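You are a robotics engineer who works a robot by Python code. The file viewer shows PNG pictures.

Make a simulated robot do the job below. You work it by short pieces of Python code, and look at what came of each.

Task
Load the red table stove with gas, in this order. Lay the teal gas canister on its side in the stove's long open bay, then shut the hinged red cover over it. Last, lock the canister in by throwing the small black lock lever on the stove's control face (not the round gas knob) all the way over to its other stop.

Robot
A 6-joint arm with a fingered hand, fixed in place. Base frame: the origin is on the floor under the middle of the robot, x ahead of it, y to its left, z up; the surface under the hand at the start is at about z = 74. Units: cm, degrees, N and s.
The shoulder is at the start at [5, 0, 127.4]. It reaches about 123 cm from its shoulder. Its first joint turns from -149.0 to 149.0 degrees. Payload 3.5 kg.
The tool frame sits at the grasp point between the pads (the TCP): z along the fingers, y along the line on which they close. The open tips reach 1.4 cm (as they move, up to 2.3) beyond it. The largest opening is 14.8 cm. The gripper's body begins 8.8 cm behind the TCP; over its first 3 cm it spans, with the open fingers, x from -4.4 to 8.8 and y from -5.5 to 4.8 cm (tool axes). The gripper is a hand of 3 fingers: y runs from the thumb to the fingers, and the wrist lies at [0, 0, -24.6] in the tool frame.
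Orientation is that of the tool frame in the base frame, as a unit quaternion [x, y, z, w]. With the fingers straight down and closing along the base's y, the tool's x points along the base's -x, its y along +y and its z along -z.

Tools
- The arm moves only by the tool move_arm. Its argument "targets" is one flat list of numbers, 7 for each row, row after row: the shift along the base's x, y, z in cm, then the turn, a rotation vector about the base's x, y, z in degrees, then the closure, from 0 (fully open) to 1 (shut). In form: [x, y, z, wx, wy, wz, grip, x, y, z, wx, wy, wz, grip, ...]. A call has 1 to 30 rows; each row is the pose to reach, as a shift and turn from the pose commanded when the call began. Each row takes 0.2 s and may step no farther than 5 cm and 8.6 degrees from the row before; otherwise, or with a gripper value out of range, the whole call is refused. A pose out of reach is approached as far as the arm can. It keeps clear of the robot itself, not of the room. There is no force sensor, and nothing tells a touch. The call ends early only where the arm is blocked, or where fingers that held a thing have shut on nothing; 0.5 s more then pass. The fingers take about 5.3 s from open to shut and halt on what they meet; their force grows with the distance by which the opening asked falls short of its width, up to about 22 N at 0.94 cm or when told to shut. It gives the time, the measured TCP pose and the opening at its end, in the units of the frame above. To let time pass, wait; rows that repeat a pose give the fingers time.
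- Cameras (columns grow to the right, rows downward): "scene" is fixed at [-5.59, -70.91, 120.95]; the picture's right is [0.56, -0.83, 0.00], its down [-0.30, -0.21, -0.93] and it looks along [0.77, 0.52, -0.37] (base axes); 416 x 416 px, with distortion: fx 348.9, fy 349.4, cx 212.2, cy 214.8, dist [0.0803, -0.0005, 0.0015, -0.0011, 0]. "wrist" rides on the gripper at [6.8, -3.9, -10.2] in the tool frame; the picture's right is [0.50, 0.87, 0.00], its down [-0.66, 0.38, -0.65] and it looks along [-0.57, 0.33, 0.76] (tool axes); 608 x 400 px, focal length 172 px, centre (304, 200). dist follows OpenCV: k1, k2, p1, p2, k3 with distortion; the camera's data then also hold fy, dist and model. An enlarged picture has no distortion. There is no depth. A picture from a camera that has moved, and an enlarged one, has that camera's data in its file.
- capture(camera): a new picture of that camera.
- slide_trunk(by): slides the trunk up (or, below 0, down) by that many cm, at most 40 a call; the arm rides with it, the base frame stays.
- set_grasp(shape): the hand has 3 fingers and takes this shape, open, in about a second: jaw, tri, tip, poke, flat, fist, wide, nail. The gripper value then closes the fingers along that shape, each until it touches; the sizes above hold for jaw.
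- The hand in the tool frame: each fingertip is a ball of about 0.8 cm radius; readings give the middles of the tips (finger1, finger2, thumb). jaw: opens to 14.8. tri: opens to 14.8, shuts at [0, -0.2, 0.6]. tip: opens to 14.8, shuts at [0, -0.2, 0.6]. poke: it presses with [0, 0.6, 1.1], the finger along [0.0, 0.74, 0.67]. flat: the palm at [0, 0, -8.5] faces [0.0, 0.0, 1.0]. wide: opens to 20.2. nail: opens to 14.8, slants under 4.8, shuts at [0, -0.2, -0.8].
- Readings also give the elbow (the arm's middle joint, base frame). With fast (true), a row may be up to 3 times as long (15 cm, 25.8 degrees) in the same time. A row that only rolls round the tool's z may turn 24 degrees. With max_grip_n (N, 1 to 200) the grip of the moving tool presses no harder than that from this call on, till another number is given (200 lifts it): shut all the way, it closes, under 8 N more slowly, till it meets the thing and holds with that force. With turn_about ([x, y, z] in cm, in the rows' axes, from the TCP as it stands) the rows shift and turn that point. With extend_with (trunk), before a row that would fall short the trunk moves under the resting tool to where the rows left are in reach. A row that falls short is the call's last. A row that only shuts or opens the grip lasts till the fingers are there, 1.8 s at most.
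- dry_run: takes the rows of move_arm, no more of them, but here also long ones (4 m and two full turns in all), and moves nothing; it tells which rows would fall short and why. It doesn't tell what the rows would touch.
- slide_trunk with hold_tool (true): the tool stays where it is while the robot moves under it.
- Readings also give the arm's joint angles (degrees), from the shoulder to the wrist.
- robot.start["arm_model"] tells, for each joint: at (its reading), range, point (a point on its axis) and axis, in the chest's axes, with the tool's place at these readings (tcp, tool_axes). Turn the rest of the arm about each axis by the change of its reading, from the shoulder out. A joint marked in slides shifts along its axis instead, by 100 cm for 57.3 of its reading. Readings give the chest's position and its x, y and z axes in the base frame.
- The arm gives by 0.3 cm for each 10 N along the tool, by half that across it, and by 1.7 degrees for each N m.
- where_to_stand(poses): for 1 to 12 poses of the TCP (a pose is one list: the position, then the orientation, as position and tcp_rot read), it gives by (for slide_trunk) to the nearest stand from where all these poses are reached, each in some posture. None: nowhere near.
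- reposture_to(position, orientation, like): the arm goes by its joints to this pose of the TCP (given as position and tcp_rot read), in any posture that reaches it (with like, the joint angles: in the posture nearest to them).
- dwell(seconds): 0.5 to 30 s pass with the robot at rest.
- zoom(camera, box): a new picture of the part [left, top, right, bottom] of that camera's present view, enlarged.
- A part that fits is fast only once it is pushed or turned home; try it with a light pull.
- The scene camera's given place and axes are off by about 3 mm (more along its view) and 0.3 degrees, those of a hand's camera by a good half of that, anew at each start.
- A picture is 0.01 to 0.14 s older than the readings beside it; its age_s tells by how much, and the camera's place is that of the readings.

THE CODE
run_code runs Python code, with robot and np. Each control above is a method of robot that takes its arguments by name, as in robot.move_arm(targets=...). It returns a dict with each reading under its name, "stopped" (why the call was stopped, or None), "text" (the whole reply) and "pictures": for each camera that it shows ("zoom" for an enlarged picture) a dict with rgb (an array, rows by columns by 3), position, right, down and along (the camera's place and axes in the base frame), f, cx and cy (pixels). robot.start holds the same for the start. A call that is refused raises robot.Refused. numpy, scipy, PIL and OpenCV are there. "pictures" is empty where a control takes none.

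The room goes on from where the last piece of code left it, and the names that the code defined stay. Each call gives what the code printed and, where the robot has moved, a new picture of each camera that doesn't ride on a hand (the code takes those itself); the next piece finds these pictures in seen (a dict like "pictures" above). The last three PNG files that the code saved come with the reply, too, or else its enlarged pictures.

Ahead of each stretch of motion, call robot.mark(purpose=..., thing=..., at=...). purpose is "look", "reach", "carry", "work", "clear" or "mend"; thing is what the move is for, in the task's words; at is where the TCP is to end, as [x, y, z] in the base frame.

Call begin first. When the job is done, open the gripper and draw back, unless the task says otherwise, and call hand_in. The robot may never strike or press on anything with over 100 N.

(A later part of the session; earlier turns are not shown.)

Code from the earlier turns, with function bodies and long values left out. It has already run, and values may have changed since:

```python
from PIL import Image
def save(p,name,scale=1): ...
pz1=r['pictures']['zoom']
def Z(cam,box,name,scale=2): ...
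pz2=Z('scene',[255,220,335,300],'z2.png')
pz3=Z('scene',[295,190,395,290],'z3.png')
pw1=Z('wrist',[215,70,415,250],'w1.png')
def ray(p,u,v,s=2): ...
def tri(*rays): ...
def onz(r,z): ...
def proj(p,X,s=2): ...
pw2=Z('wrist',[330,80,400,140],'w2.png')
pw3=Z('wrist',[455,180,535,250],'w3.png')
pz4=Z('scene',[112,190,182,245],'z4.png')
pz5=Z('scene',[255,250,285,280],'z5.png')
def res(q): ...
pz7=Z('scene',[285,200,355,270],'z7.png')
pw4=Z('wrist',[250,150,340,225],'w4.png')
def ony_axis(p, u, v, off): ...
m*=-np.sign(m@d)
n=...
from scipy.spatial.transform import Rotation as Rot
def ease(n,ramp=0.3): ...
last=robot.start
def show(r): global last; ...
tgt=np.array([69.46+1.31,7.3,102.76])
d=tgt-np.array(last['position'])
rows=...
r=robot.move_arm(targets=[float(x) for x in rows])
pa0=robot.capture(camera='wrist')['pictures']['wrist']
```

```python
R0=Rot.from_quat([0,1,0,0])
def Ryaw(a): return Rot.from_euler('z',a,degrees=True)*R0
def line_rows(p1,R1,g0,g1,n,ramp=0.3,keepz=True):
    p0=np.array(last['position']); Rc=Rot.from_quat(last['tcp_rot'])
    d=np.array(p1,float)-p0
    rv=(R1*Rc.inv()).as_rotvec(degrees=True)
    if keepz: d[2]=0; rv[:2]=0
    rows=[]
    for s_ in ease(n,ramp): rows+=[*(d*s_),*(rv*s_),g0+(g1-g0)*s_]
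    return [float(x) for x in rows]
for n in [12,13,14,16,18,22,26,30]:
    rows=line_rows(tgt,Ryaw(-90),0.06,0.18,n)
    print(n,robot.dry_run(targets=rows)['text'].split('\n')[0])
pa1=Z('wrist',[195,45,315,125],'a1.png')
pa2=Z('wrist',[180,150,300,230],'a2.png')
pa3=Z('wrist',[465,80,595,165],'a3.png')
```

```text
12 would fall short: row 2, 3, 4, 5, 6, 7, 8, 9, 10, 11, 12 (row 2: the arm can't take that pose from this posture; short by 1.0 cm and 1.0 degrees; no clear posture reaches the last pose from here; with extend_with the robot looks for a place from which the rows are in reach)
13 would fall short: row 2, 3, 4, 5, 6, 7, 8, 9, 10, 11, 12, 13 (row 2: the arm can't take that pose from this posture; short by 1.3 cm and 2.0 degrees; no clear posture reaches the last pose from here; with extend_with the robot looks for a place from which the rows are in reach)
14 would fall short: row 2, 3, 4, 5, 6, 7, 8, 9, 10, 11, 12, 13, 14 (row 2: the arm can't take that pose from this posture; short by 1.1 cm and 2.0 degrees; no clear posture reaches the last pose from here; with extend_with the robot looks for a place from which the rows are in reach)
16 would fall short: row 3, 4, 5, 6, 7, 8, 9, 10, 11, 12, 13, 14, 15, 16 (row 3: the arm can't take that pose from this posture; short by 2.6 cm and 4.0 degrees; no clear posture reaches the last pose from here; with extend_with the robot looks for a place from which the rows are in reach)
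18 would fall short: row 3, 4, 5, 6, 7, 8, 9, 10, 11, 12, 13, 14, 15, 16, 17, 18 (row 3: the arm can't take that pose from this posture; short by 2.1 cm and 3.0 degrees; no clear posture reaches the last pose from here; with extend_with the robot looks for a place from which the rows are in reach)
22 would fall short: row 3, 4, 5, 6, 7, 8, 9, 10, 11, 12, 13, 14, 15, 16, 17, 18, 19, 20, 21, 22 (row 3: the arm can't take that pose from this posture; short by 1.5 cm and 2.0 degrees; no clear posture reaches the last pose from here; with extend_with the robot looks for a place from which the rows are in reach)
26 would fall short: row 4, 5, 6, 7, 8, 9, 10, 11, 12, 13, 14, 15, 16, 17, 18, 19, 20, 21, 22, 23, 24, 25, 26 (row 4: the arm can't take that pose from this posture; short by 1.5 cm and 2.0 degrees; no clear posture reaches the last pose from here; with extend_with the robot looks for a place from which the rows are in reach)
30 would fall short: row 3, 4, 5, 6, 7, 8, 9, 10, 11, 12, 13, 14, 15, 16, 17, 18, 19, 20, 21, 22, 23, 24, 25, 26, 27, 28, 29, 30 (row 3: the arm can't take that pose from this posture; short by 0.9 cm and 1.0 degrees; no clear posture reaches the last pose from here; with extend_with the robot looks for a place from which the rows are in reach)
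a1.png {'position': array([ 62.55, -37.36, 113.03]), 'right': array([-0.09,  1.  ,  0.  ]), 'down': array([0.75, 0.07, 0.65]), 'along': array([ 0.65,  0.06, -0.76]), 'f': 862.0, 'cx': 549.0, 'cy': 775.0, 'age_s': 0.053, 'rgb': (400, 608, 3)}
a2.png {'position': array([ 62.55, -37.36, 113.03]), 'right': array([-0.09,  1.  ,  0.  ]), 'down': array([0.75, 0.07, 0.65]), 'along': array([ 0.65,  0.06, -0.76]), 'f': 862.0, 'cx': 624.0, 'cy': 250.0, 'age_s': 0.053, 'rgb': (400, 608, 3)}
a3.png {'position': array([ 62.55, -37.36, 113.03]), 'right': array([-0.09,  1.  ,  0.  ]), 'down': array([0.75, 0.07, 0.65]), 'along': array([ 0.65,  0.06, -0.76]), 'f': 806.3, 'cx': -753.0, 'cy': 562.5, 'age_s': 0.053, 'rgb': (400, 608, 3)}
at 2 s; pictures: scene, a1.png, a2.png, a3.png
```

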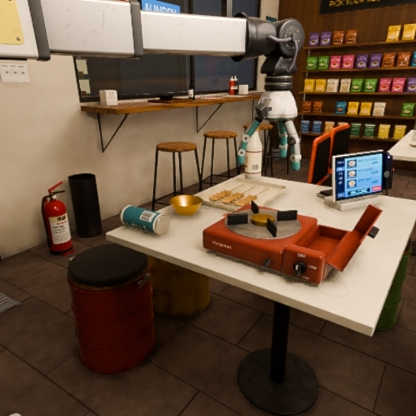

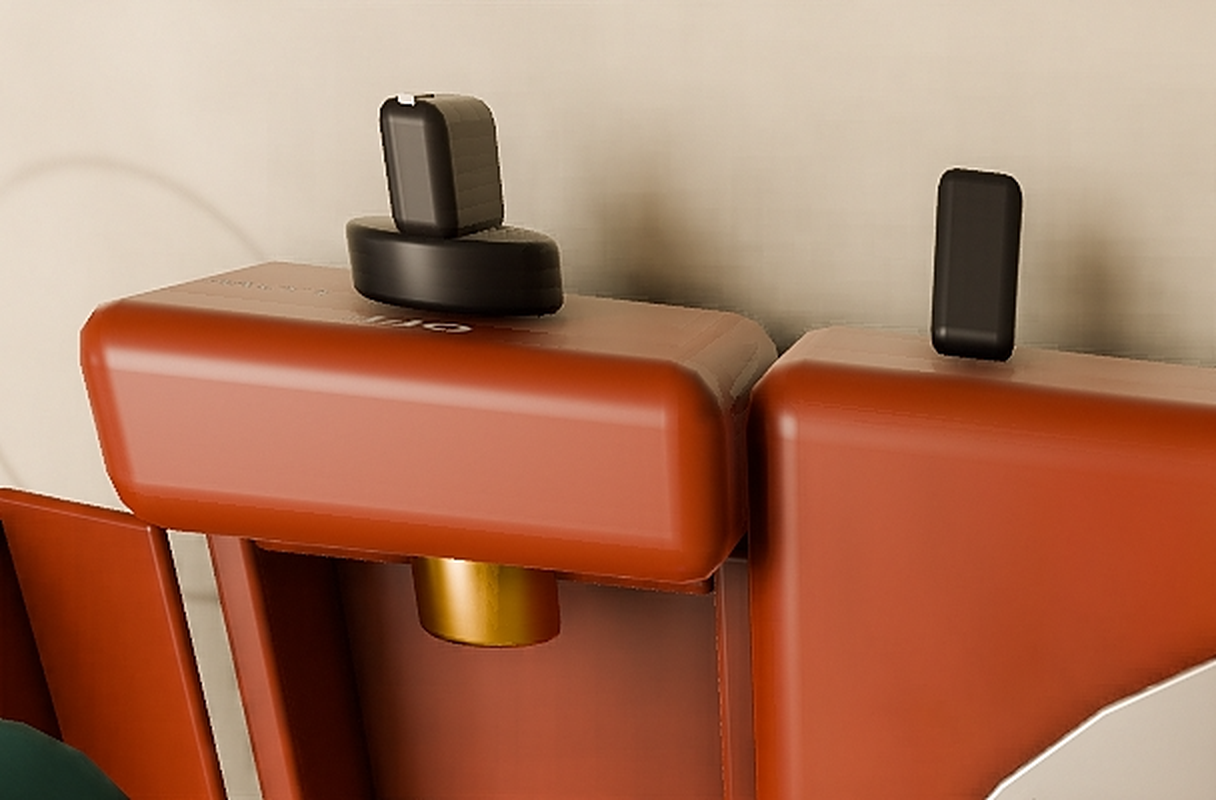

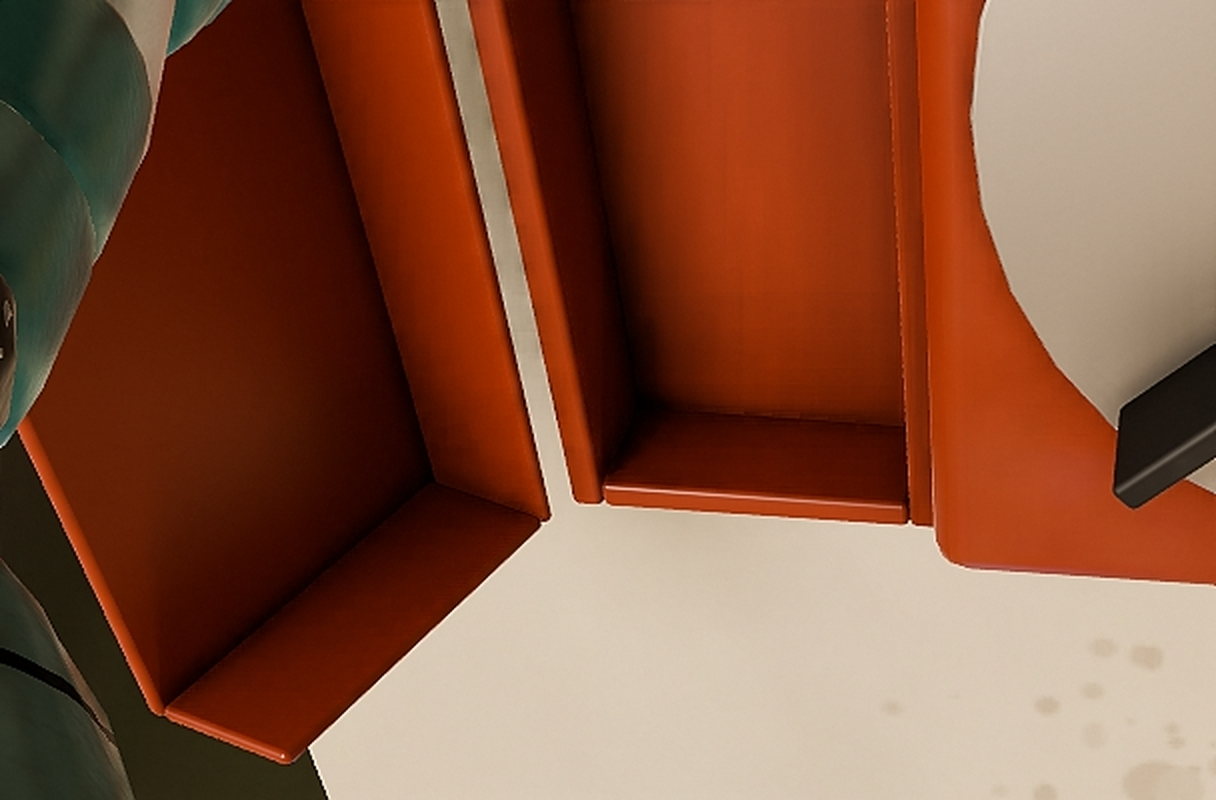

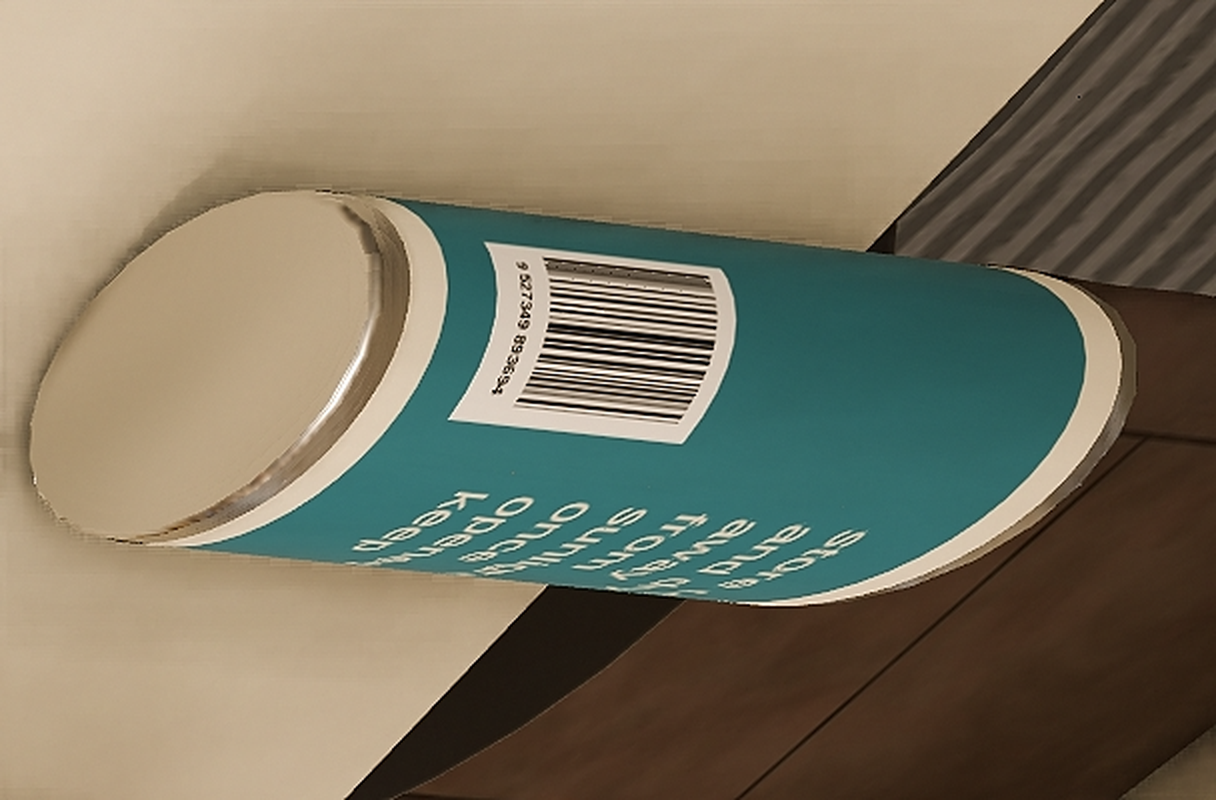

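```python
def dr(rows,**k):
    t=robot.dry_run(targets=[float(x) for x in rows],**k)['text'].split('\n')[0]
    return t
for dz in [-0.5,-0.3,-0.2,-0.1,-0.05,-0.02,0,0.02,0.05,0.1,0.2,0.3,0.5]:
    print(dz,'| short:',dr([0,1,dz,0,0,0,0.1])[:110],'| long:',dr([0.44,43.9,dz,0,0,-65,0.18])[:110])
```

```text
-0.5 | short: would fall short: row 1 (row 1: the arm can't take that pose from this posture; short by 0.7 cm and 0.0 degree | long: would fall short: row 1 (row 1: the arm can't take that pose from this posture; short by 1.2 cm and 2.0 degree
-0.3 | short: every row is in reach | long: every row is in reach
-0.2 | short: every row is in reach | long: would fall short: row 1 (row 1: the arm can't take that pose from this posture; short by 35.4 cm and 53.0 degr
-0.1 | short: every row is in reach | long: would fall short: row 1 (row 1: the arm can't take that pose from this posture; short by 36.6 cm and 55.0 degr
-0.05 | short: every row is in reach | long: would fall short: row 1 (row 1: the arm can't take that pose from this posture; short by 36.6 cm and 55.0 degr
-0.02 | short: every row is in reach | long: would fall short: row 1 (row 1: the arm can't take that pose from this posture; short by 37.9 cm and 56.0 degr
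0 | short: every row is in reach | long: would fall short: row 1 (row 1: the arm can't take that pose from this posture; short by 37.9 cm and 56.0 degr
0.02 | short: every row is in reach | long: would fall short: row 1 (row 1: the arm can't take that pose from this posture; short by 37.9 cm and 56.0 degr
0.05 | short: every row is in reach | long: would fall short: row 1 (row 1: the arm can't take that pose from this posture; short by 37.9 cm and 56.0 degr
0.1 | short: every row is in reach | long: would fall short: row 1 (row 1: the arm can't take that pose from this posture; short by 37.9 cm and 56.0 degr
0.2 | short: would fall short: row 1 (row 1: the arm can't take that pose from this posture; short by 0.7 cm and 0.0 degree | long: would fall short: row 1 (row 1: the arm can't take that pose from this posture; short by 39.1 cm and 58.0 degr
0.3 | short: would fall short: row 1 (row 1: the arm can't take that pose from this posture; short by 0.9 cm and 0.0 degree | long: would fall short: row 1 (row 1: the arm can't take that pose from this posture; short by 39.1 cm and 58.0 degr
0.5 | short: would fall short: row 1 (row 1: the arm can't take that pose from this posture; short by 1.1 cm and 0.0 degree | long: would fall short: row 1 (row 1: the arm can't take that pose from this posture; short by 40.3 cm and 60.0 degr
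at 2 s; pictures: scene
```

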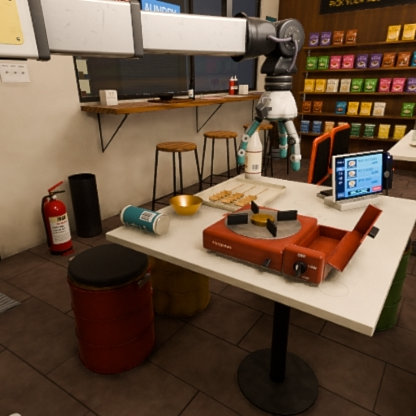

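```python
import time
ok=lambda rows: dr(rows).startswith('every')
rows=np.array(line_rows(tgt,Ryaw(-90),0.06,0.18,14)).reshape(-1,7)
t0=time.time()
prev=0
for i in range(len(rows)):
    good=[]
    for dz in prev+np.arange(-0.6,0.61,0.05):
        rows[i,2]=dz
        if ok(rows[:i+1].ravel()): good.append(dz)
    if not good: print(i,'none'); break
    prev=rows[i,2]=(min(good)+max(good))/2
    print(i,rows[i,:3],round(min(good),2),round(max(good),2),len(good),round(time.time()-t0,1))
    if time.time()-t0>100: break
```

```text
0 [ 0.01  0.74 -0.12] -0.35 0.1 10 2.2
1 [ 0.03  2.87 -0.25] -0.47 -0.02 10 5.0
2 [ 0.06  6.09 -0.37] -0.6 -0.15 10 7.9
3 [ 0.1   9.95 -0.45] -0.67 -0.22 10 10.8
4 [ 0.14 13.95 -0.52] -0.75 -0.3 10 13.8
5 [ 0.18 17.95 -0.55] -0.77 -0.32 10 17.0
6 [ 0.22 21.95 -0.57] -0.8 -0.35 10 20.1
7 [ 0.26 25.96 -0.6 ] -0.82 -0.37 10 23.3
8 [ 0.3  29.96 -0.62] -0.85 -0.4 10 26.9
9 [ 0.34 33.96 -0.6 ] -0.82 -0.37 10 30.3
10 [ 0.38 37.82 -0.62] -0.85 -0.4 10 33.8
11 [ 0.41 41.04 -0.6 ] -0.82 -0.37 10 37.3
12 [ 0.43 43.17 -0.57] -0.8 -0.35 10 41.3
13 [ 0.44 43.91 -0.55] -0.77 -0.32 10 45.5
at 2 s; pictures: scene
```

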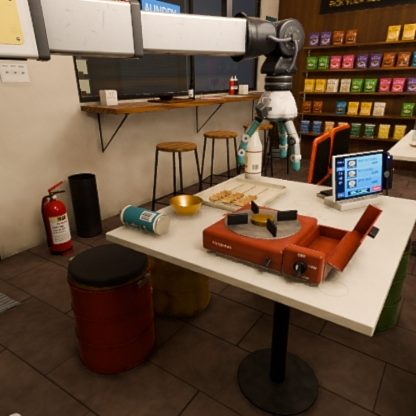

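```python
rows_fit=rows.copy()
for k in [0.5,0.7,1.3,1.6,2.0]:
    q=rows_fit.copy(); q[:,2]*=k; print(k,dr(q.ravel())[:100])
q=rows_fit.copy(); q[:,2]=-0.15*np.arange(1,15); print(dr(q.ravel())[:100])
def window(base,rng=np.arange(-1.5,1.5,0.05)):
    g=[]
    for dz in rng:
        b=list(base); b[2]+=dz
        if ok(b): g.append(round(float(dz),2))
    return (min(g),max(g),len(g)) if g else None
print('stay',window([0,0,0,0,0,0,0.1]))
print('yaw only',window([0,0,0,0,0,-60,0.1]))
print('retract 10',window([-8.72,4.89,0,0,0,0,0.1]))
print('extend 10',window([8.72,-4.89,0,0,0,0,0.1]))
print('long',window([0.44,43.9,0,0,0,-65,0.1]))
```

```text
0.5 would fall short: row 6, 7, 8, 9, 10, 11, 12, 13, 14 (row 6: the arm can't take that pose from this 
0.7 every row is in reach
1.3 every row is in reach
1.6 would fall short: row 4, 5, 6, 7, 8, 9, 10, 11, 12, 13, 14 (row 4: the arm can't take that pose from
2.0 would fall short: row 3, 4, 5, 6, 7, 8, 9, 10, 11, 12, 13, 14 (row 3: the arm can't take that pose f
would fall short: row 6, 7, 8, 9, 10, 11, 12, 13, 14 (row 6: the arm can't take that pose from this 
stay (-0.4, 0.15, 12)
yaw only (-0.55, -0.1, 10)
retract 10 (-0.45, -0.1, 8)
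extend 10 (-0.45, -0.1, 8)
long (-0.45, -0.3, 4)
at 2 s; pictures: scene
```

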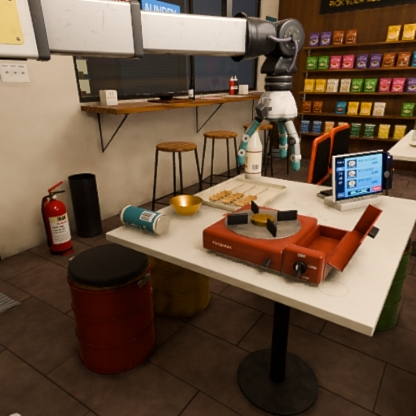

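```python
print(dr(rows_fit.ravel()))
robot.mark(purpose='reach',thing='teal gas canister',at=[70.8,7.3,80.2])
r=robot.move_arm(targets=[float(x) for x in rows_fit.ravel()]); show(r); print(r['text'])
pb0=robot.capture(camera='wrist')['pictures']['wrist']; save(pb0,'b0.png',2)
```

```text
every row is in reach
stopped None | t 3.0 pos [70.66, -29.5, 102.79] rot [0.304, 0.953, -0.001, 0.001] w 13.56 
 tips [[6.27, 3.56, 0.67], [-6.3, 3.61, 0.66], [0.04, -7.43, 0.72]] 
 tips world [[67.61, -22.97, 102.1], [77.89, -30.21, 102.14], [66.33, -35.54, 102.08]] 
 joints [24.2, 0.0, 6.2, 9.8, -0.1, -89.9, -78.8] chest [0.07, -0.01, 127.43]
t: 3.0
position: [70.66, -29.5, 102.79]
tcp_rot: [0.304, 0.953, -0.001, 0.001]
grip_width: 13.56
shape: jaw
fingertips: [[6.27, 3.56, 0.67], [-6.3, 3.61, 0.66], [0.04, -7.43, 0.72]]
joint angles: [24.2, 0.0, 6.2, 9.8, -0.1, -89.9, -78.8]
elbow: [61.39, -25.48, 127.61]
out of reach, approached as far as the arm can: row 4 (row 4: the arm can't take that pose from this posture; short by 2.9 cm and 4.0 degrees)
joints allow a turn about the tool's z of: [250.0, -90.0]
trunk travel left (down, up): [-78.9, 18.1]
chest position: [0.07, -0.01, 127.43]
chest axes: [[1.0, 0.0, 0.0], [0.0, 1.0, 0.0], [0.0, 0.0, 1.0]]
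at 3 s; pictures: scene, b0.png
```

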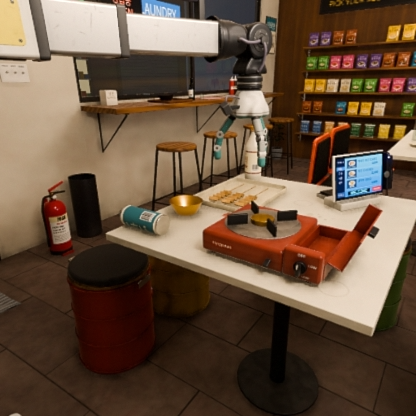

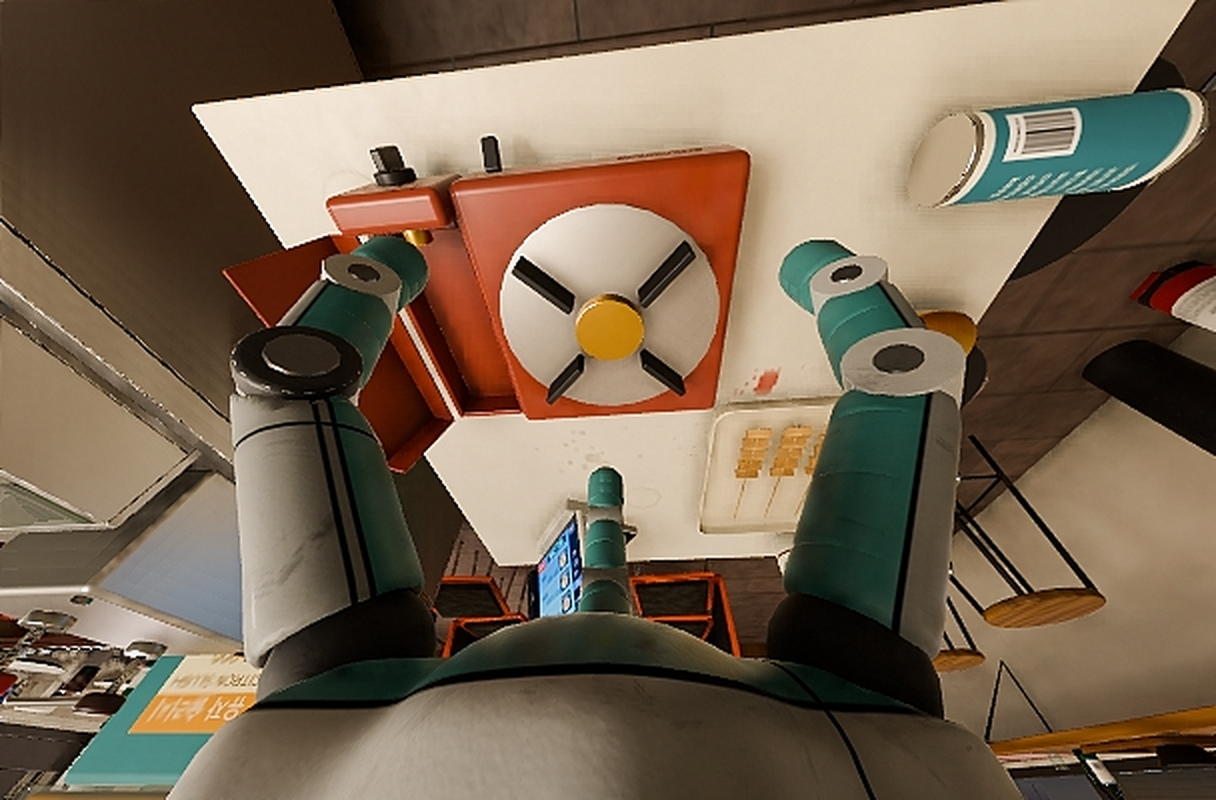

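```python
rg=np.arange(-0.8,0.81,0.05)
print('stay',window([0,0,0,0,0,0,0.1],rg))
print('yaw only',window([0,0,0,0,0,-55,0.1],rg))
print('yaw only +',window([0,0,0,0,0,35,0.1],rg))
print('retract 10',window([-9.12,4.1,0,0,0,0,0.1],rg))
print('extend 10',window([9.12,-4.1,0,0,0,0,0.1],rg))
print('y+10',window([0,10,0,0,0,0,0.1],rg))
print('y-10',window([0,-10,0,0,0,0,0.1],rg))
print('long',window([0.1,36.8,0,0,0,-54.6,0.1],rg))
q=Ryaw(-90).as_quat().tolist()
for z in [102.2,102.4,102.6,102.8,103,103.2,103.4,80.2]:
    print(z,robot.where_to_stand(poses=[[70.8,7.3,z]+q])['text'])
```

```text
stay (-0.4, 0.15, 12)
yaw only (-0.5, -0.05, 10)
yaw only + (-0.5, -0.05, 10)
retract 10 (-0.45, -0.05, 9)
extend 10 (-0.45, -0.05, 9)
y+10 (-0.45, -0.05, 9)
y-10 (-0.45, -0.05, 9)
long (-0.5, -0.2, 7)
102.2 by: None
102.4 by: None
102.6 by: None
102.8 by: 0.0
103 by: None
103.2 by: None
103.4 by: None
80.2 by: None
at 3 s; pictures: scene
```

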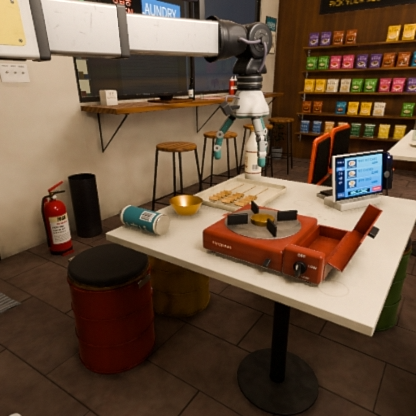

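```python
def window2(pre,base,rng):
    g=[]
    for dz in rng:
        b=list(base); b[2]+=dz
        if ok(list(pre)+b): g.append(round(float(dz),2))
    return (min(g),max(g),len(g)) if g else None
for n in [1,2,3,5,10,29]:
    print(n,'stay rows',dr([0,0,0,0,0,0,0.085]*n)[:120])
for g in [0,0.085,0.5,1]:
    print('grip',g,window([0,0,0,0,0,0,g],rg))
for n in [2,4,10]:
    g=[round(float(dz),2) for dz in rg if ok([0,0,dz,0,0,0,0.085]*n)]
    print('const',n,g)
base=np.array(line_rows(tgt,Ryaw(-90),0.085,0.18,12)).reshape(-1,7)
g=[]
for dz in rg:
    q=base.copy(); q[:,2]=dz
    t=dr(q.ravel()); g.append((round(float(dz),2),t[18:26] if not t.startswith('every') else 'OK'))
print(g)
```

```text
1 stay rows every row is in reach
2 stay rows every row is in reach
3 stay rows every row is in reach
5 stay rows every row is in reach
10 stay rows every row is in reach
29 stay rows every row is in reach
grip 0 (-0.4, 0.15, 12)
grip 0.085 (-0.4, 0.15, 12)
grip 0.5 (-0.4, 0.15, 12)
grip 1 (-0.4, 0.15, 12)
const 2 [-0.4, -0.35, -0.3, -0.25, -0.2, -0.15, -0.1, -0.05, 0.0, 0.05, 0.1]
const 4 [-0.4, -0.35, -0.3, -0.25, -0.2, -0.15, -0.1, -0.05, 0.0, 0.05, 0.1]
const 10 [-0.4, -0.35, -0.3, -0.25, -0.2, -0.15, -0.1, -0.05, 0.0, 0.05, 0.1]
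[(-0.8, 'row 1, 2'), (-0.75, 'row 1, 2'), (-0.7, 'row 1, 2'), (-0.65, 'row 1, 2'), (-0.6, 'row 1, 2'), (-0.55, 'row 1, 2'), (-0.5, 'row 1 (r'), (-0.45, 'row 1 (r'), (-0.4, 'row 1 (r'), (-0.35, 'OK'), (-0.3, 'row 8, 9'), (-0.25, 'row 6, 7'), (-0.2, 'row 5, 6'), (-0.15, 'row 4, 5'), (-0.1, 'row 3, 4'), (-0.05, 'row 3, 4'), (0.0, 'row 2, 3'), (0.05, 'row 2, 3'), (0.1, 'row 2, 3'), (0.15, 'row 1, 2'), (0.2, 'row 1, 2'), (0.25, 'row 1, 2'), (0.3, 'row 1, 2'), (0.35, 'row 1, 2'), (0.4, 'row 1, 2'), (0.45, 'row 1, 2'), (0.5, 'row 1, 2'), (0.55, 'row 1, 2'), (0.6, 'row 1, 2'), (0.65, 'row 1, 2'), (0.7, 'row 1, 2'), (0.75, 'row 1, 2'), (0.8, 'row 1, 2')]
at 3 s; pictures: scene
```

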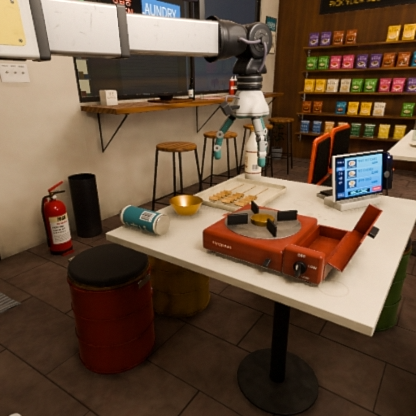

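```python
r_=robot.dry_run(targets=[0,5,0,0,0,0,0.1]); print(r_)
def fit(rows,span=0.45,step=0.05,verbose=True):
    rows=np.array(rows,float).reshape(-1,7); z0=rows[:,2].copy(); prev=0; out=[]
    for i in range(len(rows)):
        good=[]
        for dz in prev+np.arange(-span,span+1e-6,step):
            rows[i,2]=z0[i]+dz
            if ok(rows[:i+1].ravel()): good.append(dz)
        if not good: out.append(None); break
        prev=(min(good)+max(good))/2; rows[i,2]=z0[i]+prev
        out.append((round(float(min(good)),2),round(float(max(good)),2)))
    if verbose: print(out)
    return rows
for st in [0.1,1,4]:
    print('y step',st); fit([[0,st*(i+1),0,0,0,0,0.085] for i in range(6)])
print('y step -4'); _=fit([[0,-4*(i+1),0,0,0,0,0.085] for i in range(6)])
print('yaw step'); _=fit([[0,0,0,0,0,-6*(i+1),0.085] for i in range(6)])
```

```text
{'stopped': None, 'text': 'every row is in reach\nfingertips at the last pose, as now bent (base frame): [[67.5, -18.0, 102.4], [77.8, -25.2, 102.4], [66.3, -30.6, 102.4]]', 'every row is in reach': '', 'fingertips at the last pose, as now bent (base frame)': [[67.5, -18.0, 102.4], [77.8, -25.2, 102.4], [66.3, -30.6, 102.4]], 'pictures': {}}
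y step 0.1
[(-0.4, 0.15), (-0.48, 0.07), (-0.5, 0.05), (-0.53, 0.02), (-0.5, -0.0), (-0.55, -0.0)]
y step 1
[(-0.35, 0.1), (-0.43, 0.02), (-0.45, -0.0), (-0.48, -0.03), (-0.45, -0.0), (-0.48, -0.03)]
y step 4
[(-0.4, 0.05), (-0.48, -0.03), (-0.45, -0.0), (-0.48, -0.03), (-0.35, 0.1), (-0.38, 0.07)]
y step -4
[(-0.4, 0.05), (-0.48, -0.03), (-0.45, -0.0), (-0.48, -0.03), (-0.35, 0.1), (-0.38, 0.07)]
yaw step
[(-0.35, 0.1), (-0.43, 0.02), (-0.45, -0.0), (-0.53, -0.03), (-0.48, 0.02), (-0.53, -0.03)]
at 3 s; pictures: scene
```

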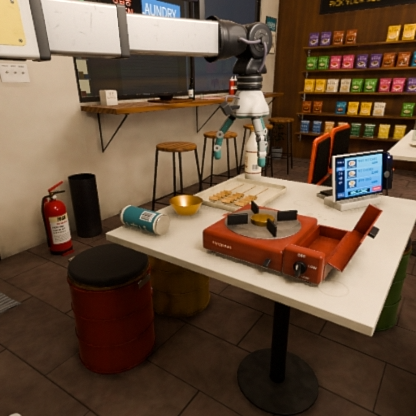

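```python
for g in [0,0.085,0.18,0.3,0.45,0.7,1.0]:
    print('g',g, dr([0,0,0,0,0,0,g]*3)[:90], robot.dry_run(targets=[0,0,0,0,0,0,g]*3)['fingertips at the last pose, as now bent (base frame)'][2])
    _=fit([[0,1*(i+1),0,0,0,0,g] for i in range(7)],span=0.5,step=0.1)
```

```text
g 0 every row is in reach [66.3, -35.6, 102.4]
[(-0.3, 0.1), (-0.4, -0.0), (-0.4, -0.0), (-0.5, -0.1), (-0.4, -0.0), (-0.4, -0.0), (-0.5, -0.1)]
g 0.085 every row is in reach [66.3, -35.6, 102.4]
[(-0.3, 0.1), (-0.4, -0.0), (-0.4, -0.0), (-0.5, -0.1), (-0.4, -0.0), (-0.4, -0.0), (-0.5, -0.1)]
g 0.18 every row is in reach [66.3, -35.6, 102.4]
[(-0.3, 0.1), (-0.4, -0.0), (-0.4, -0.0), (-0.5, -0.1), (-0.4, -0.0), (-0.4, -0.0), (-0.5, -0.1)]
g 0.3 every row is in reach [66.3, -35.6, 102.4]
[(-0.3, 0.1), (-0.4, -0.0), (-0.4, -0.0), (-0.5, -0.1), (-0.4, -0.0), (-0.4, -0.0), (-0.5, -0.1)]
g 0.45 every row is in reach [66.3, -35.6, 102.4]
[(-0.3, 0.1), (-0.4, -0.0), (-0.4, -0.0), (-0.5, -0.1), (-0.4, -0.0), (-0.4, -0.0), (-0.5, -0.1)]
g 0.7 every row is in reach [66.3, -35.6, 102.4]
[(-0.3, 0.1), (-0.4, -0.0), (-0.4, -0.0), (-0.5, -0.1), (-0.4, -0.0), (-0.4, -0.0), (-0.5, -0.1)]
g 1.0 every row is in reach [66.3, -35.6, 102.4]
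[(-0.3, 0.1), (-0.4, -0.0), (-0.4, -0.0), (-0.5, -0.1), (-0.4, -0.0), (-0.4, -0.0), (-0.5, -0.1)]
at 3 s; pictures: scene
```

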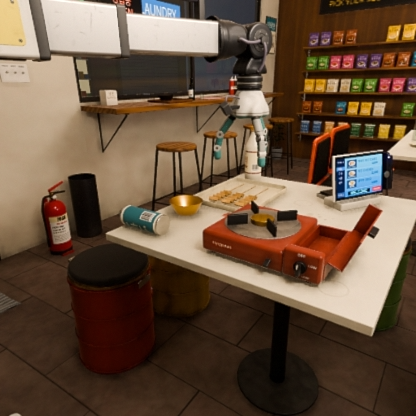

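```python
import re
def failrow(rows):
    t=dr(np.ravel(rows))
    if t.startswith('every'): return 0
    return int(re.search(r'row (\d+)',t).group(1))
def scan(base,rng=np.arange(-0.45,0.21,0.05)):
    out=[]
    for dz in rng:
        q=np.array(base,float).reshape(-1,7).copy(); q[:,2]+=dz; out.append(failrow(q))
    return out
print(np.arange(-0.45,0.21,0.05))
print(base[:,[0,1,5]].T)
print('full',scan(base))
q=base.copy(); q[:,5]=0; print('no yaw',scan(q))
q=base.copy(); q[:,:2]=0; print('yaw only',scan(q))
q=base.copy(); q[:,6]=0.085; print('const grip',scan(q))
print('y4',scan([[0,4*(i+1),0,0,0,0,0.085] for i in range(12)]))
print('y1',scan([[0,1*(i+1),0,0,0,0,0.085] for i in range(12)]))
print('y1 x30',scan([[0,1*(i+1),0,0,0,0,0.085] for i in range(30)]))
print('y3 yaw',scan([[0,3*(i+1),0,0,0,-4.5*(i+1),0.085] for i in range(12)]))
```

```text
[-0.45 -0.4  -0.35 -0.3  -0.25 -0.2  -0.15 -0.1  -0.05 -0.    0.05  0.1
  0.15  0.2 ]
[[  0.     0.01   0.02   0.03   0.04   0.05   0.07   0.08   0.09   0.1
    0.11   0.11]
 [  0.85   3.22   6.69  10.59  14.49  18.4   22.31  26.21  30.11  33.58
   35.95  36.8 ]
 [ -1.25  -4.78  -9.92 -15.72 -21.51 -27.31 -33.1  -38.9  -44.69 -49.83
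  -53.36 -54.62]]
full [1, 1, 0, 8, 6, 5, 4, 3, 3, 2, 2, 2, 1, 1]
no yaw [1, 1, 0, 8, 6, 5, 4, 3, 3, 2, 2, 2, 1, 1]
yaw only [1, 0, 0, 0, 0, 0, 9, 6, 4, 4, 2, 2, 2, 1]
const grip [1, 1, 0, 0, 0, 0, 0, 0, 12, 8, 2, 2, 1, 1]
y4 [1, 5, 0, 0, 0, 0, 0, 12, 12, 2, 2, 1, 1, 1]
y1 [1, 1, 0, 0, 0, 0, 0, 12, 8, 4, 2, 2, 1, 1]
y1 x30 [1, 1, 0, 0, 16, 14, 14, 12, 8, 4, 2, 2, 1, 1]
y3 yaw [1, 0, 0, 0, 0, 0, 0, 12, 8, 2, 2, 1, 1, 1]
at 3 s; pictures: scene
```

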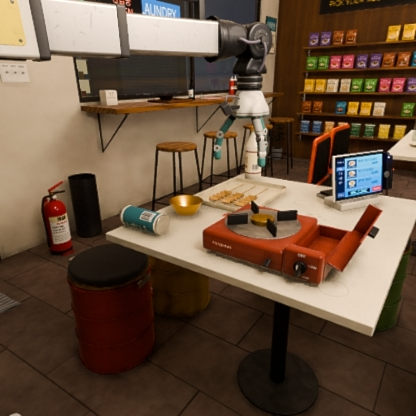

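```python
def fit2(rows,mode,span=0.5,step=0.05):
    rows=np.array(rows,float).reshape(-1,7); prev=-0.1; out=[]
    for i in range(len(rows)):
        good=[]
        for dz in np.round(prev/step)*step+np.arange(-span,span+1e-6,step):
            rows[i,2]=dz
            if ok(rows[:i+1].ravel()): good.append(dz)
        if not good: out.append(None); break
        prev=(min(good)+max(good))/2
        rows[i,2]=min(good)+0.05 if mode=='lo' else max(good)-0.05 if mode=='hi' else prev
        out.append((round(float(min(good)),2),round(float(max(good)),2)))
    print(mode,out)
for m in ['lo','hi']:
    fit2([[0,3*(i+1),0,0,0,0,0.085] for i in range(8)],m)
print('ramp up 0.03'); fit2([[0,3*(i+1),0,0,0,0,0.085+0.03*(i+1)] for i in range(8)],'mid')
print('ramp down 0.01'); fit2([[0,3*(i+1),0,0,0,0,0.085-0.01*(i+1)] for i in range(8)],'mid')
```

```text
lo [(-0.4, 0.05), (-0.5, -0.05), (-0.45, -0.0), (-0.5, -0.05), (-0.4, 0.05), (-0.4, 0.05), (-0.45, -0.0), (-0.55, -0.1)]
hi [(-0.4, 0.05), (-0.5, -0.05), (-0.45, -0.0), (-0.5, -0.05), (-0.4, 0.05), (-0.4, 0.05), (-0.45, -0.0), (-0.55, -0.1)]
ramp up 0.03
mid [(-0.4, 0.05), (-0.5, -0.05), (-0.6, -0.15), (-0.65, -0.2), (-0.7, -0.25), (-0.7, -0.25), (-0.75, -0.3), (-0.75, -0.3)]
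ramp down 0.01
mid [(-0.4, 0.05), (-0.5, -0.05), (-0.6, -0.15), (-0.65, -0.2), (-0.7, -0.25), (-0.7, -0.25), (-0.75, -0.3), (-0.75, -0.3)]
at 3 s; pictures: scene
```

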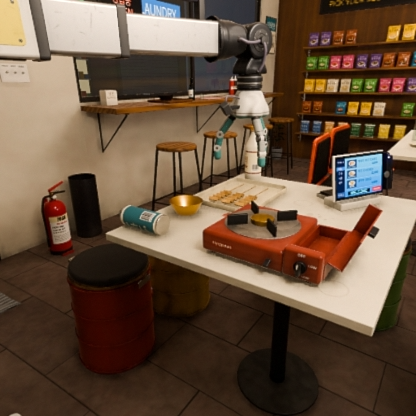

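```python
pb1=Z('wrist',[448,25,608,125],'b1.png')
for n,a,b,c in [('c1',(325,431),(611,371),(721,269)),('c2',(389,337),(548,491),(684,443)),('c3',(526,374),(441,420),(448,420)),('c4',(461,470),(505,297),(484,242))]:
    print(n,*tri(ray(pz4,*a),ray(pw3,*b),ray(pa3,*c)),'wrist only',*tri(ray(pw3,*b),ray(pa3,*c)))
for n,a,b,c in [('top inner corner',(427,300),(585,612),(906,503)),('top outer inner corner',(746,372),(300,494),(606,486)),('outer wall far corner',(781,370),(261,497),(574,501)),('inner wall far corner',(403,286),(606,639),(931,526)),('support top',(150,118),(915,724),(1125,500)),('support bottom',(146,236),(902,621),(1121,409)),('cover hinge',(811,343),(234,511),(543,521))]:
    print(n,*tri(ray(pz7,*a),ray(pw4,*b),ray(pa2,*c)),'wrist only',*tri(ray(pw4,*b),ray(pa2,*c)))
print('knob mark',*tri(ray(pz2,437,471),ray(pw2,474,163),ray(pa1,407,99)),'wrist only',*tri(ray(pw2,474,163),ray(pa1,407,99)))
print('lever tip',*tri(ray(pz5,265,440),ray(pw2,855,470),ray(pa1,982,171)),'wrist only',*tri(ray(pw2,855,470),ray(pa1,982,171)))
print('lever base',*tri(ray(pz5,378,245),ray(pw2,760,625),ray(pa1,973,337)),'wrist only',*tri(ray(pw2,760,625),ray(pa1,973,337)))
print('bowl',onz(ray(pz1,338,190,1),74.2))
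```

```text
b1.png {'position': array([ 63.05, -28.92, 113.2 ]), 'right': array([ 0.09,  1.  , -0.  ]), 'down': array([ 0.75, -0.07,  0.65]), 'along': array([ 0.65, -0.06, -0.76]), 'f': 655.2, 'cx': -547.2, 'cy': 675.0, 'age_s': 0.048, 'rgb': (400, 608, 3)}
c1 [66.47  5.99 78.95] [0.04, 0.06, 0.07] wrist only [66.47  5.84 79.03] [0.06, 0.06]
c2 [69.16  6.09 80.71] [0.07, 0.05, 0.06] wrist only [69.15  5.96 80.76] [0.04, 0.04]
c3 [69.15  1.11 80.74] [0.09, 0.06, 0.07] wrist only [69.15  0.99 80.77] [0.05, 0.05]
c4 [66.46  1.05 78.97] [0.07, 0.04, 0.07] wrist only [66.46  0.87 79.06] [0.04, 0.04]
top inner corner [ 92.5  -43.57  79.36] [0.22, 0.26, 0.09] wrist only [ 92.97 -43.62  78.79] [0.04, 0.04]
top outer inner corner [ 92.58 -51.27  79.33] [0.13, 0.2, 0.1] wrist only [ 93.   -51.38  78.8 ] [0.0, 0.0]
outer wall far corner [ 92.98 -52.04  79.47] [0.17, 0.21, 0.04] wrist only [ 93.37 -52.19  79.03] [0.01, 0.01]
inner wall far corner [ 92.98 -42.82  79.5 ] [0.21, 0.16, 0.06] wrist only [ 93.18 -42.91  79.31] [0.02, 0.02]
support top [ 87.26 -37.79  84.7 ] [0.17, 0.16, 0.07] wrist only [ 87.47 -37.8   84.43] [0.05, 0.05]
support bottom [ 87.03 -38.05  81.74] [0.15, 0.14, 0.02] wrist only [ 87.21 -38.06  81.49] [0.01, 0.01]
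cover hinge [ 92.97 -52.58  80.31] [0.13, 0.18, 0.06] wrist only [ 93.33 -52.71  79.9 ] [0.02, 0.02]
knob mark [ 63.86 -47.27  80.49] [0.11, 0.16, 0.06] wrist only [ 63.87 -47.32  80.11] [0.01, 0.01]
lever tip [ 64.07 -39.13  77.56] [0.11, 0.18, 0.09] wrist only [ 64.07 -39.06  77.03] [0.01, 0.01]
lever base [ 66.21 -39.15  78.51] [0.15, 0.23, 0.12] wrist only [ 66.26 -39.08  77.86] [0.02, 0.02]
bowl [88.23  4.45 74.2 ]
at 3 s; pictures: b1.png
```

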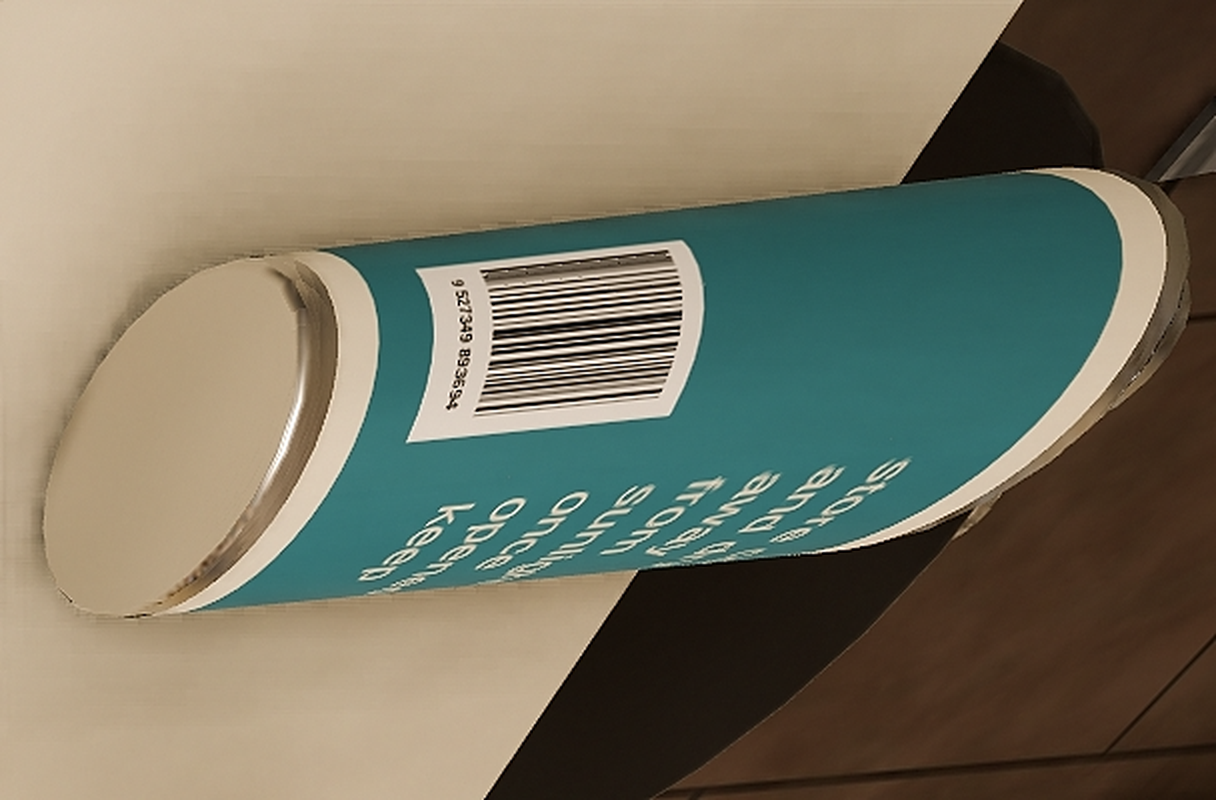

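```python
robot.mark(purpose='reach',thing='teal gas canister',at=[70.8,7.3,79.4])
try:
    r=robot.reposture_to(position=[70.8,7.3,102.82],orientation=Ryaw(-90).as_quat().tolist(),like=[-6.3,0,4.6,8.1,0,-90,6.3]); show(r); print(r['text'])
except robot.Refused as e: print('refused',e)
pc0=robot.capture(camera='wrist')['pictures']['wrist']; save(pc0,'c0.png',2)
```

```text
stopped None | t 5.5 pos [70.76, 7.41, 102.68] rot [0.706, 0.708, -0.001, 0.0] w 13.41 
 tips [[6.47, 3.81, 0.55], [-6.54, 3.83, 0.64], [-0.12, -7.46, 0.59]] 
 tips world [[74.55, 13.89, 102.12], [74.61, 0.88, 102.04], [63.3, 7.27, 102.1]] 
 joints [-6.4, 0.0, 4.8, 8.0, -0.1, -90.2, 6.3] chest [0.07, -0.02, 127.43]
t: 5.5
position: [70.76, 7.41, 102.68]
tcp_rot: [0.706, 0.708, -0.001, 0.0]
grip_width: 13.41
shape: jaw
fingertips: [[6.47, 3.81, 0.55], [-6.54, 3.83, 0.64], [-0.12, -7.46, 0.59]]
joint angles: [-6.4, 0.0, 4.8, 8.0, -0.1, -90.2, 6.3]
elbow: [61.0, 6.47, 127.62]
trunk travel left (down, up): [-78.9, 18.1]
chest position: [0.07, -0.02, 127.43]
chest axes: [[1.0, 0.0, 0.0], [0.0, 1.0, 0.0], [0.0, 0.0, 1.0]]
at 5 s; pictures: scene, c0.png
```

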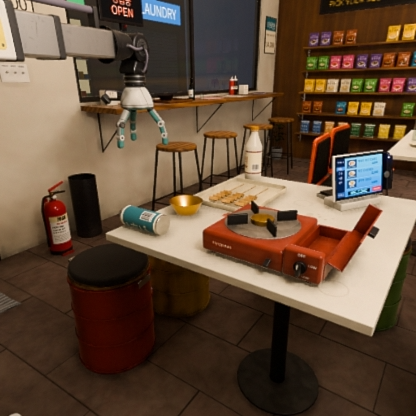

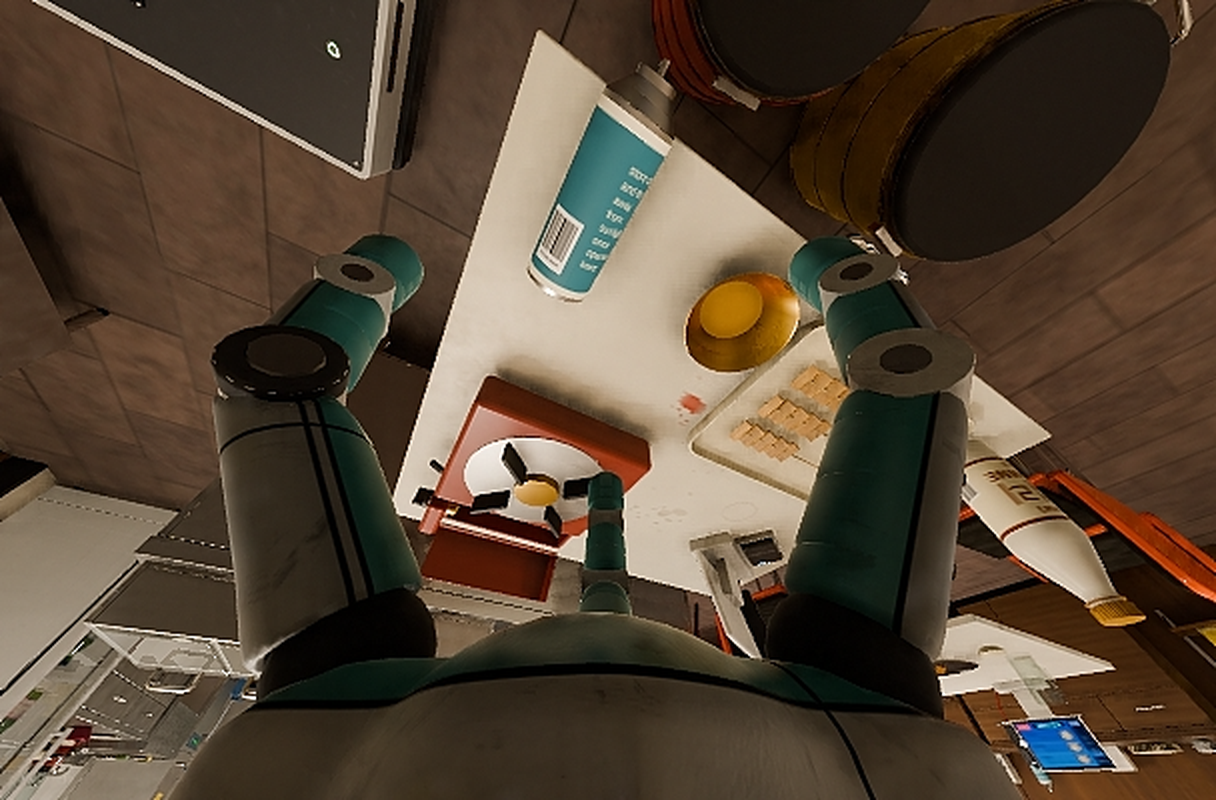

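```python
pc1=Z('wrist',[240,20,360,160],'c1.png')
pc2=Z('wrist',[195,215,245,265],'c2.png')
import cv2
def overlay(p,lines,name,s=2):
    im=np.array(Image.fromarray(p['rgb']).resize((p['rgb'].shape[1]*s,p['rgb'].shape[0]*s),Image.LANCZOS))
    for L in lines:
        q=np.array([proj(p,X,s) for X in L]).round().astype(np.int32)
        cv2.polylines(im,[q],False,(0,255,0),1,cv2.LINE_AA)
    Image.fromarray(im).save(name)
def circ(c,a,R):
    a=np.array(a,float); a/=np.linalg.norm(a); u=np.cross(a,[0.01,0.02,1]); u/=np.linalg.norm(u); v=np.cross(a,u)
    return [np.array(c)+R*(u*np.cos(t)+v*np.sin(t)) for t in np.linspace(0,2*np.pi,40)]
overlay(pc1,[circ([69.5,-1.1,77.45],[0,1,0],3.33),circ([69.5,14.7,77.45],[0,1,0],3.33),circ([69.5,18.5,77.45],[0,1,0],0.3),[[69.5,-1.1,77.45],[69.5,18.5,77.45]]],'c1.png')
```

```text
c1.png {'position': array([ 66.99,  13.99, 113.03]), 'right': array([ 0.86,  0.5 , -0.  ]), 'down': array([ 0.38, -0.65,  0.65]), 'along': array([ 0.33, -0.57, -0.76]), 'f': 492.6, 'cx': 315.4, 'cy': 514.3, 'age_s': 0.043, 'rgb': (400, 608, 3)}
c2.png {'position': array([ 66.99,  13.99, 113.03]), 'right': array([ 0.86,  0.5 , -0.  ]), 'down': array([ 0.38, -0.65,  0.65]), 'along': array([ 0.33, -0.57, -0.76]), 'f': 1379.3, 'cx': 976.0, 'cy': -120.0, 'age_s': 0.043, 'rgb': (400, 608, 3)}
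at 5 s; pictures: c2.png, c1.png
```

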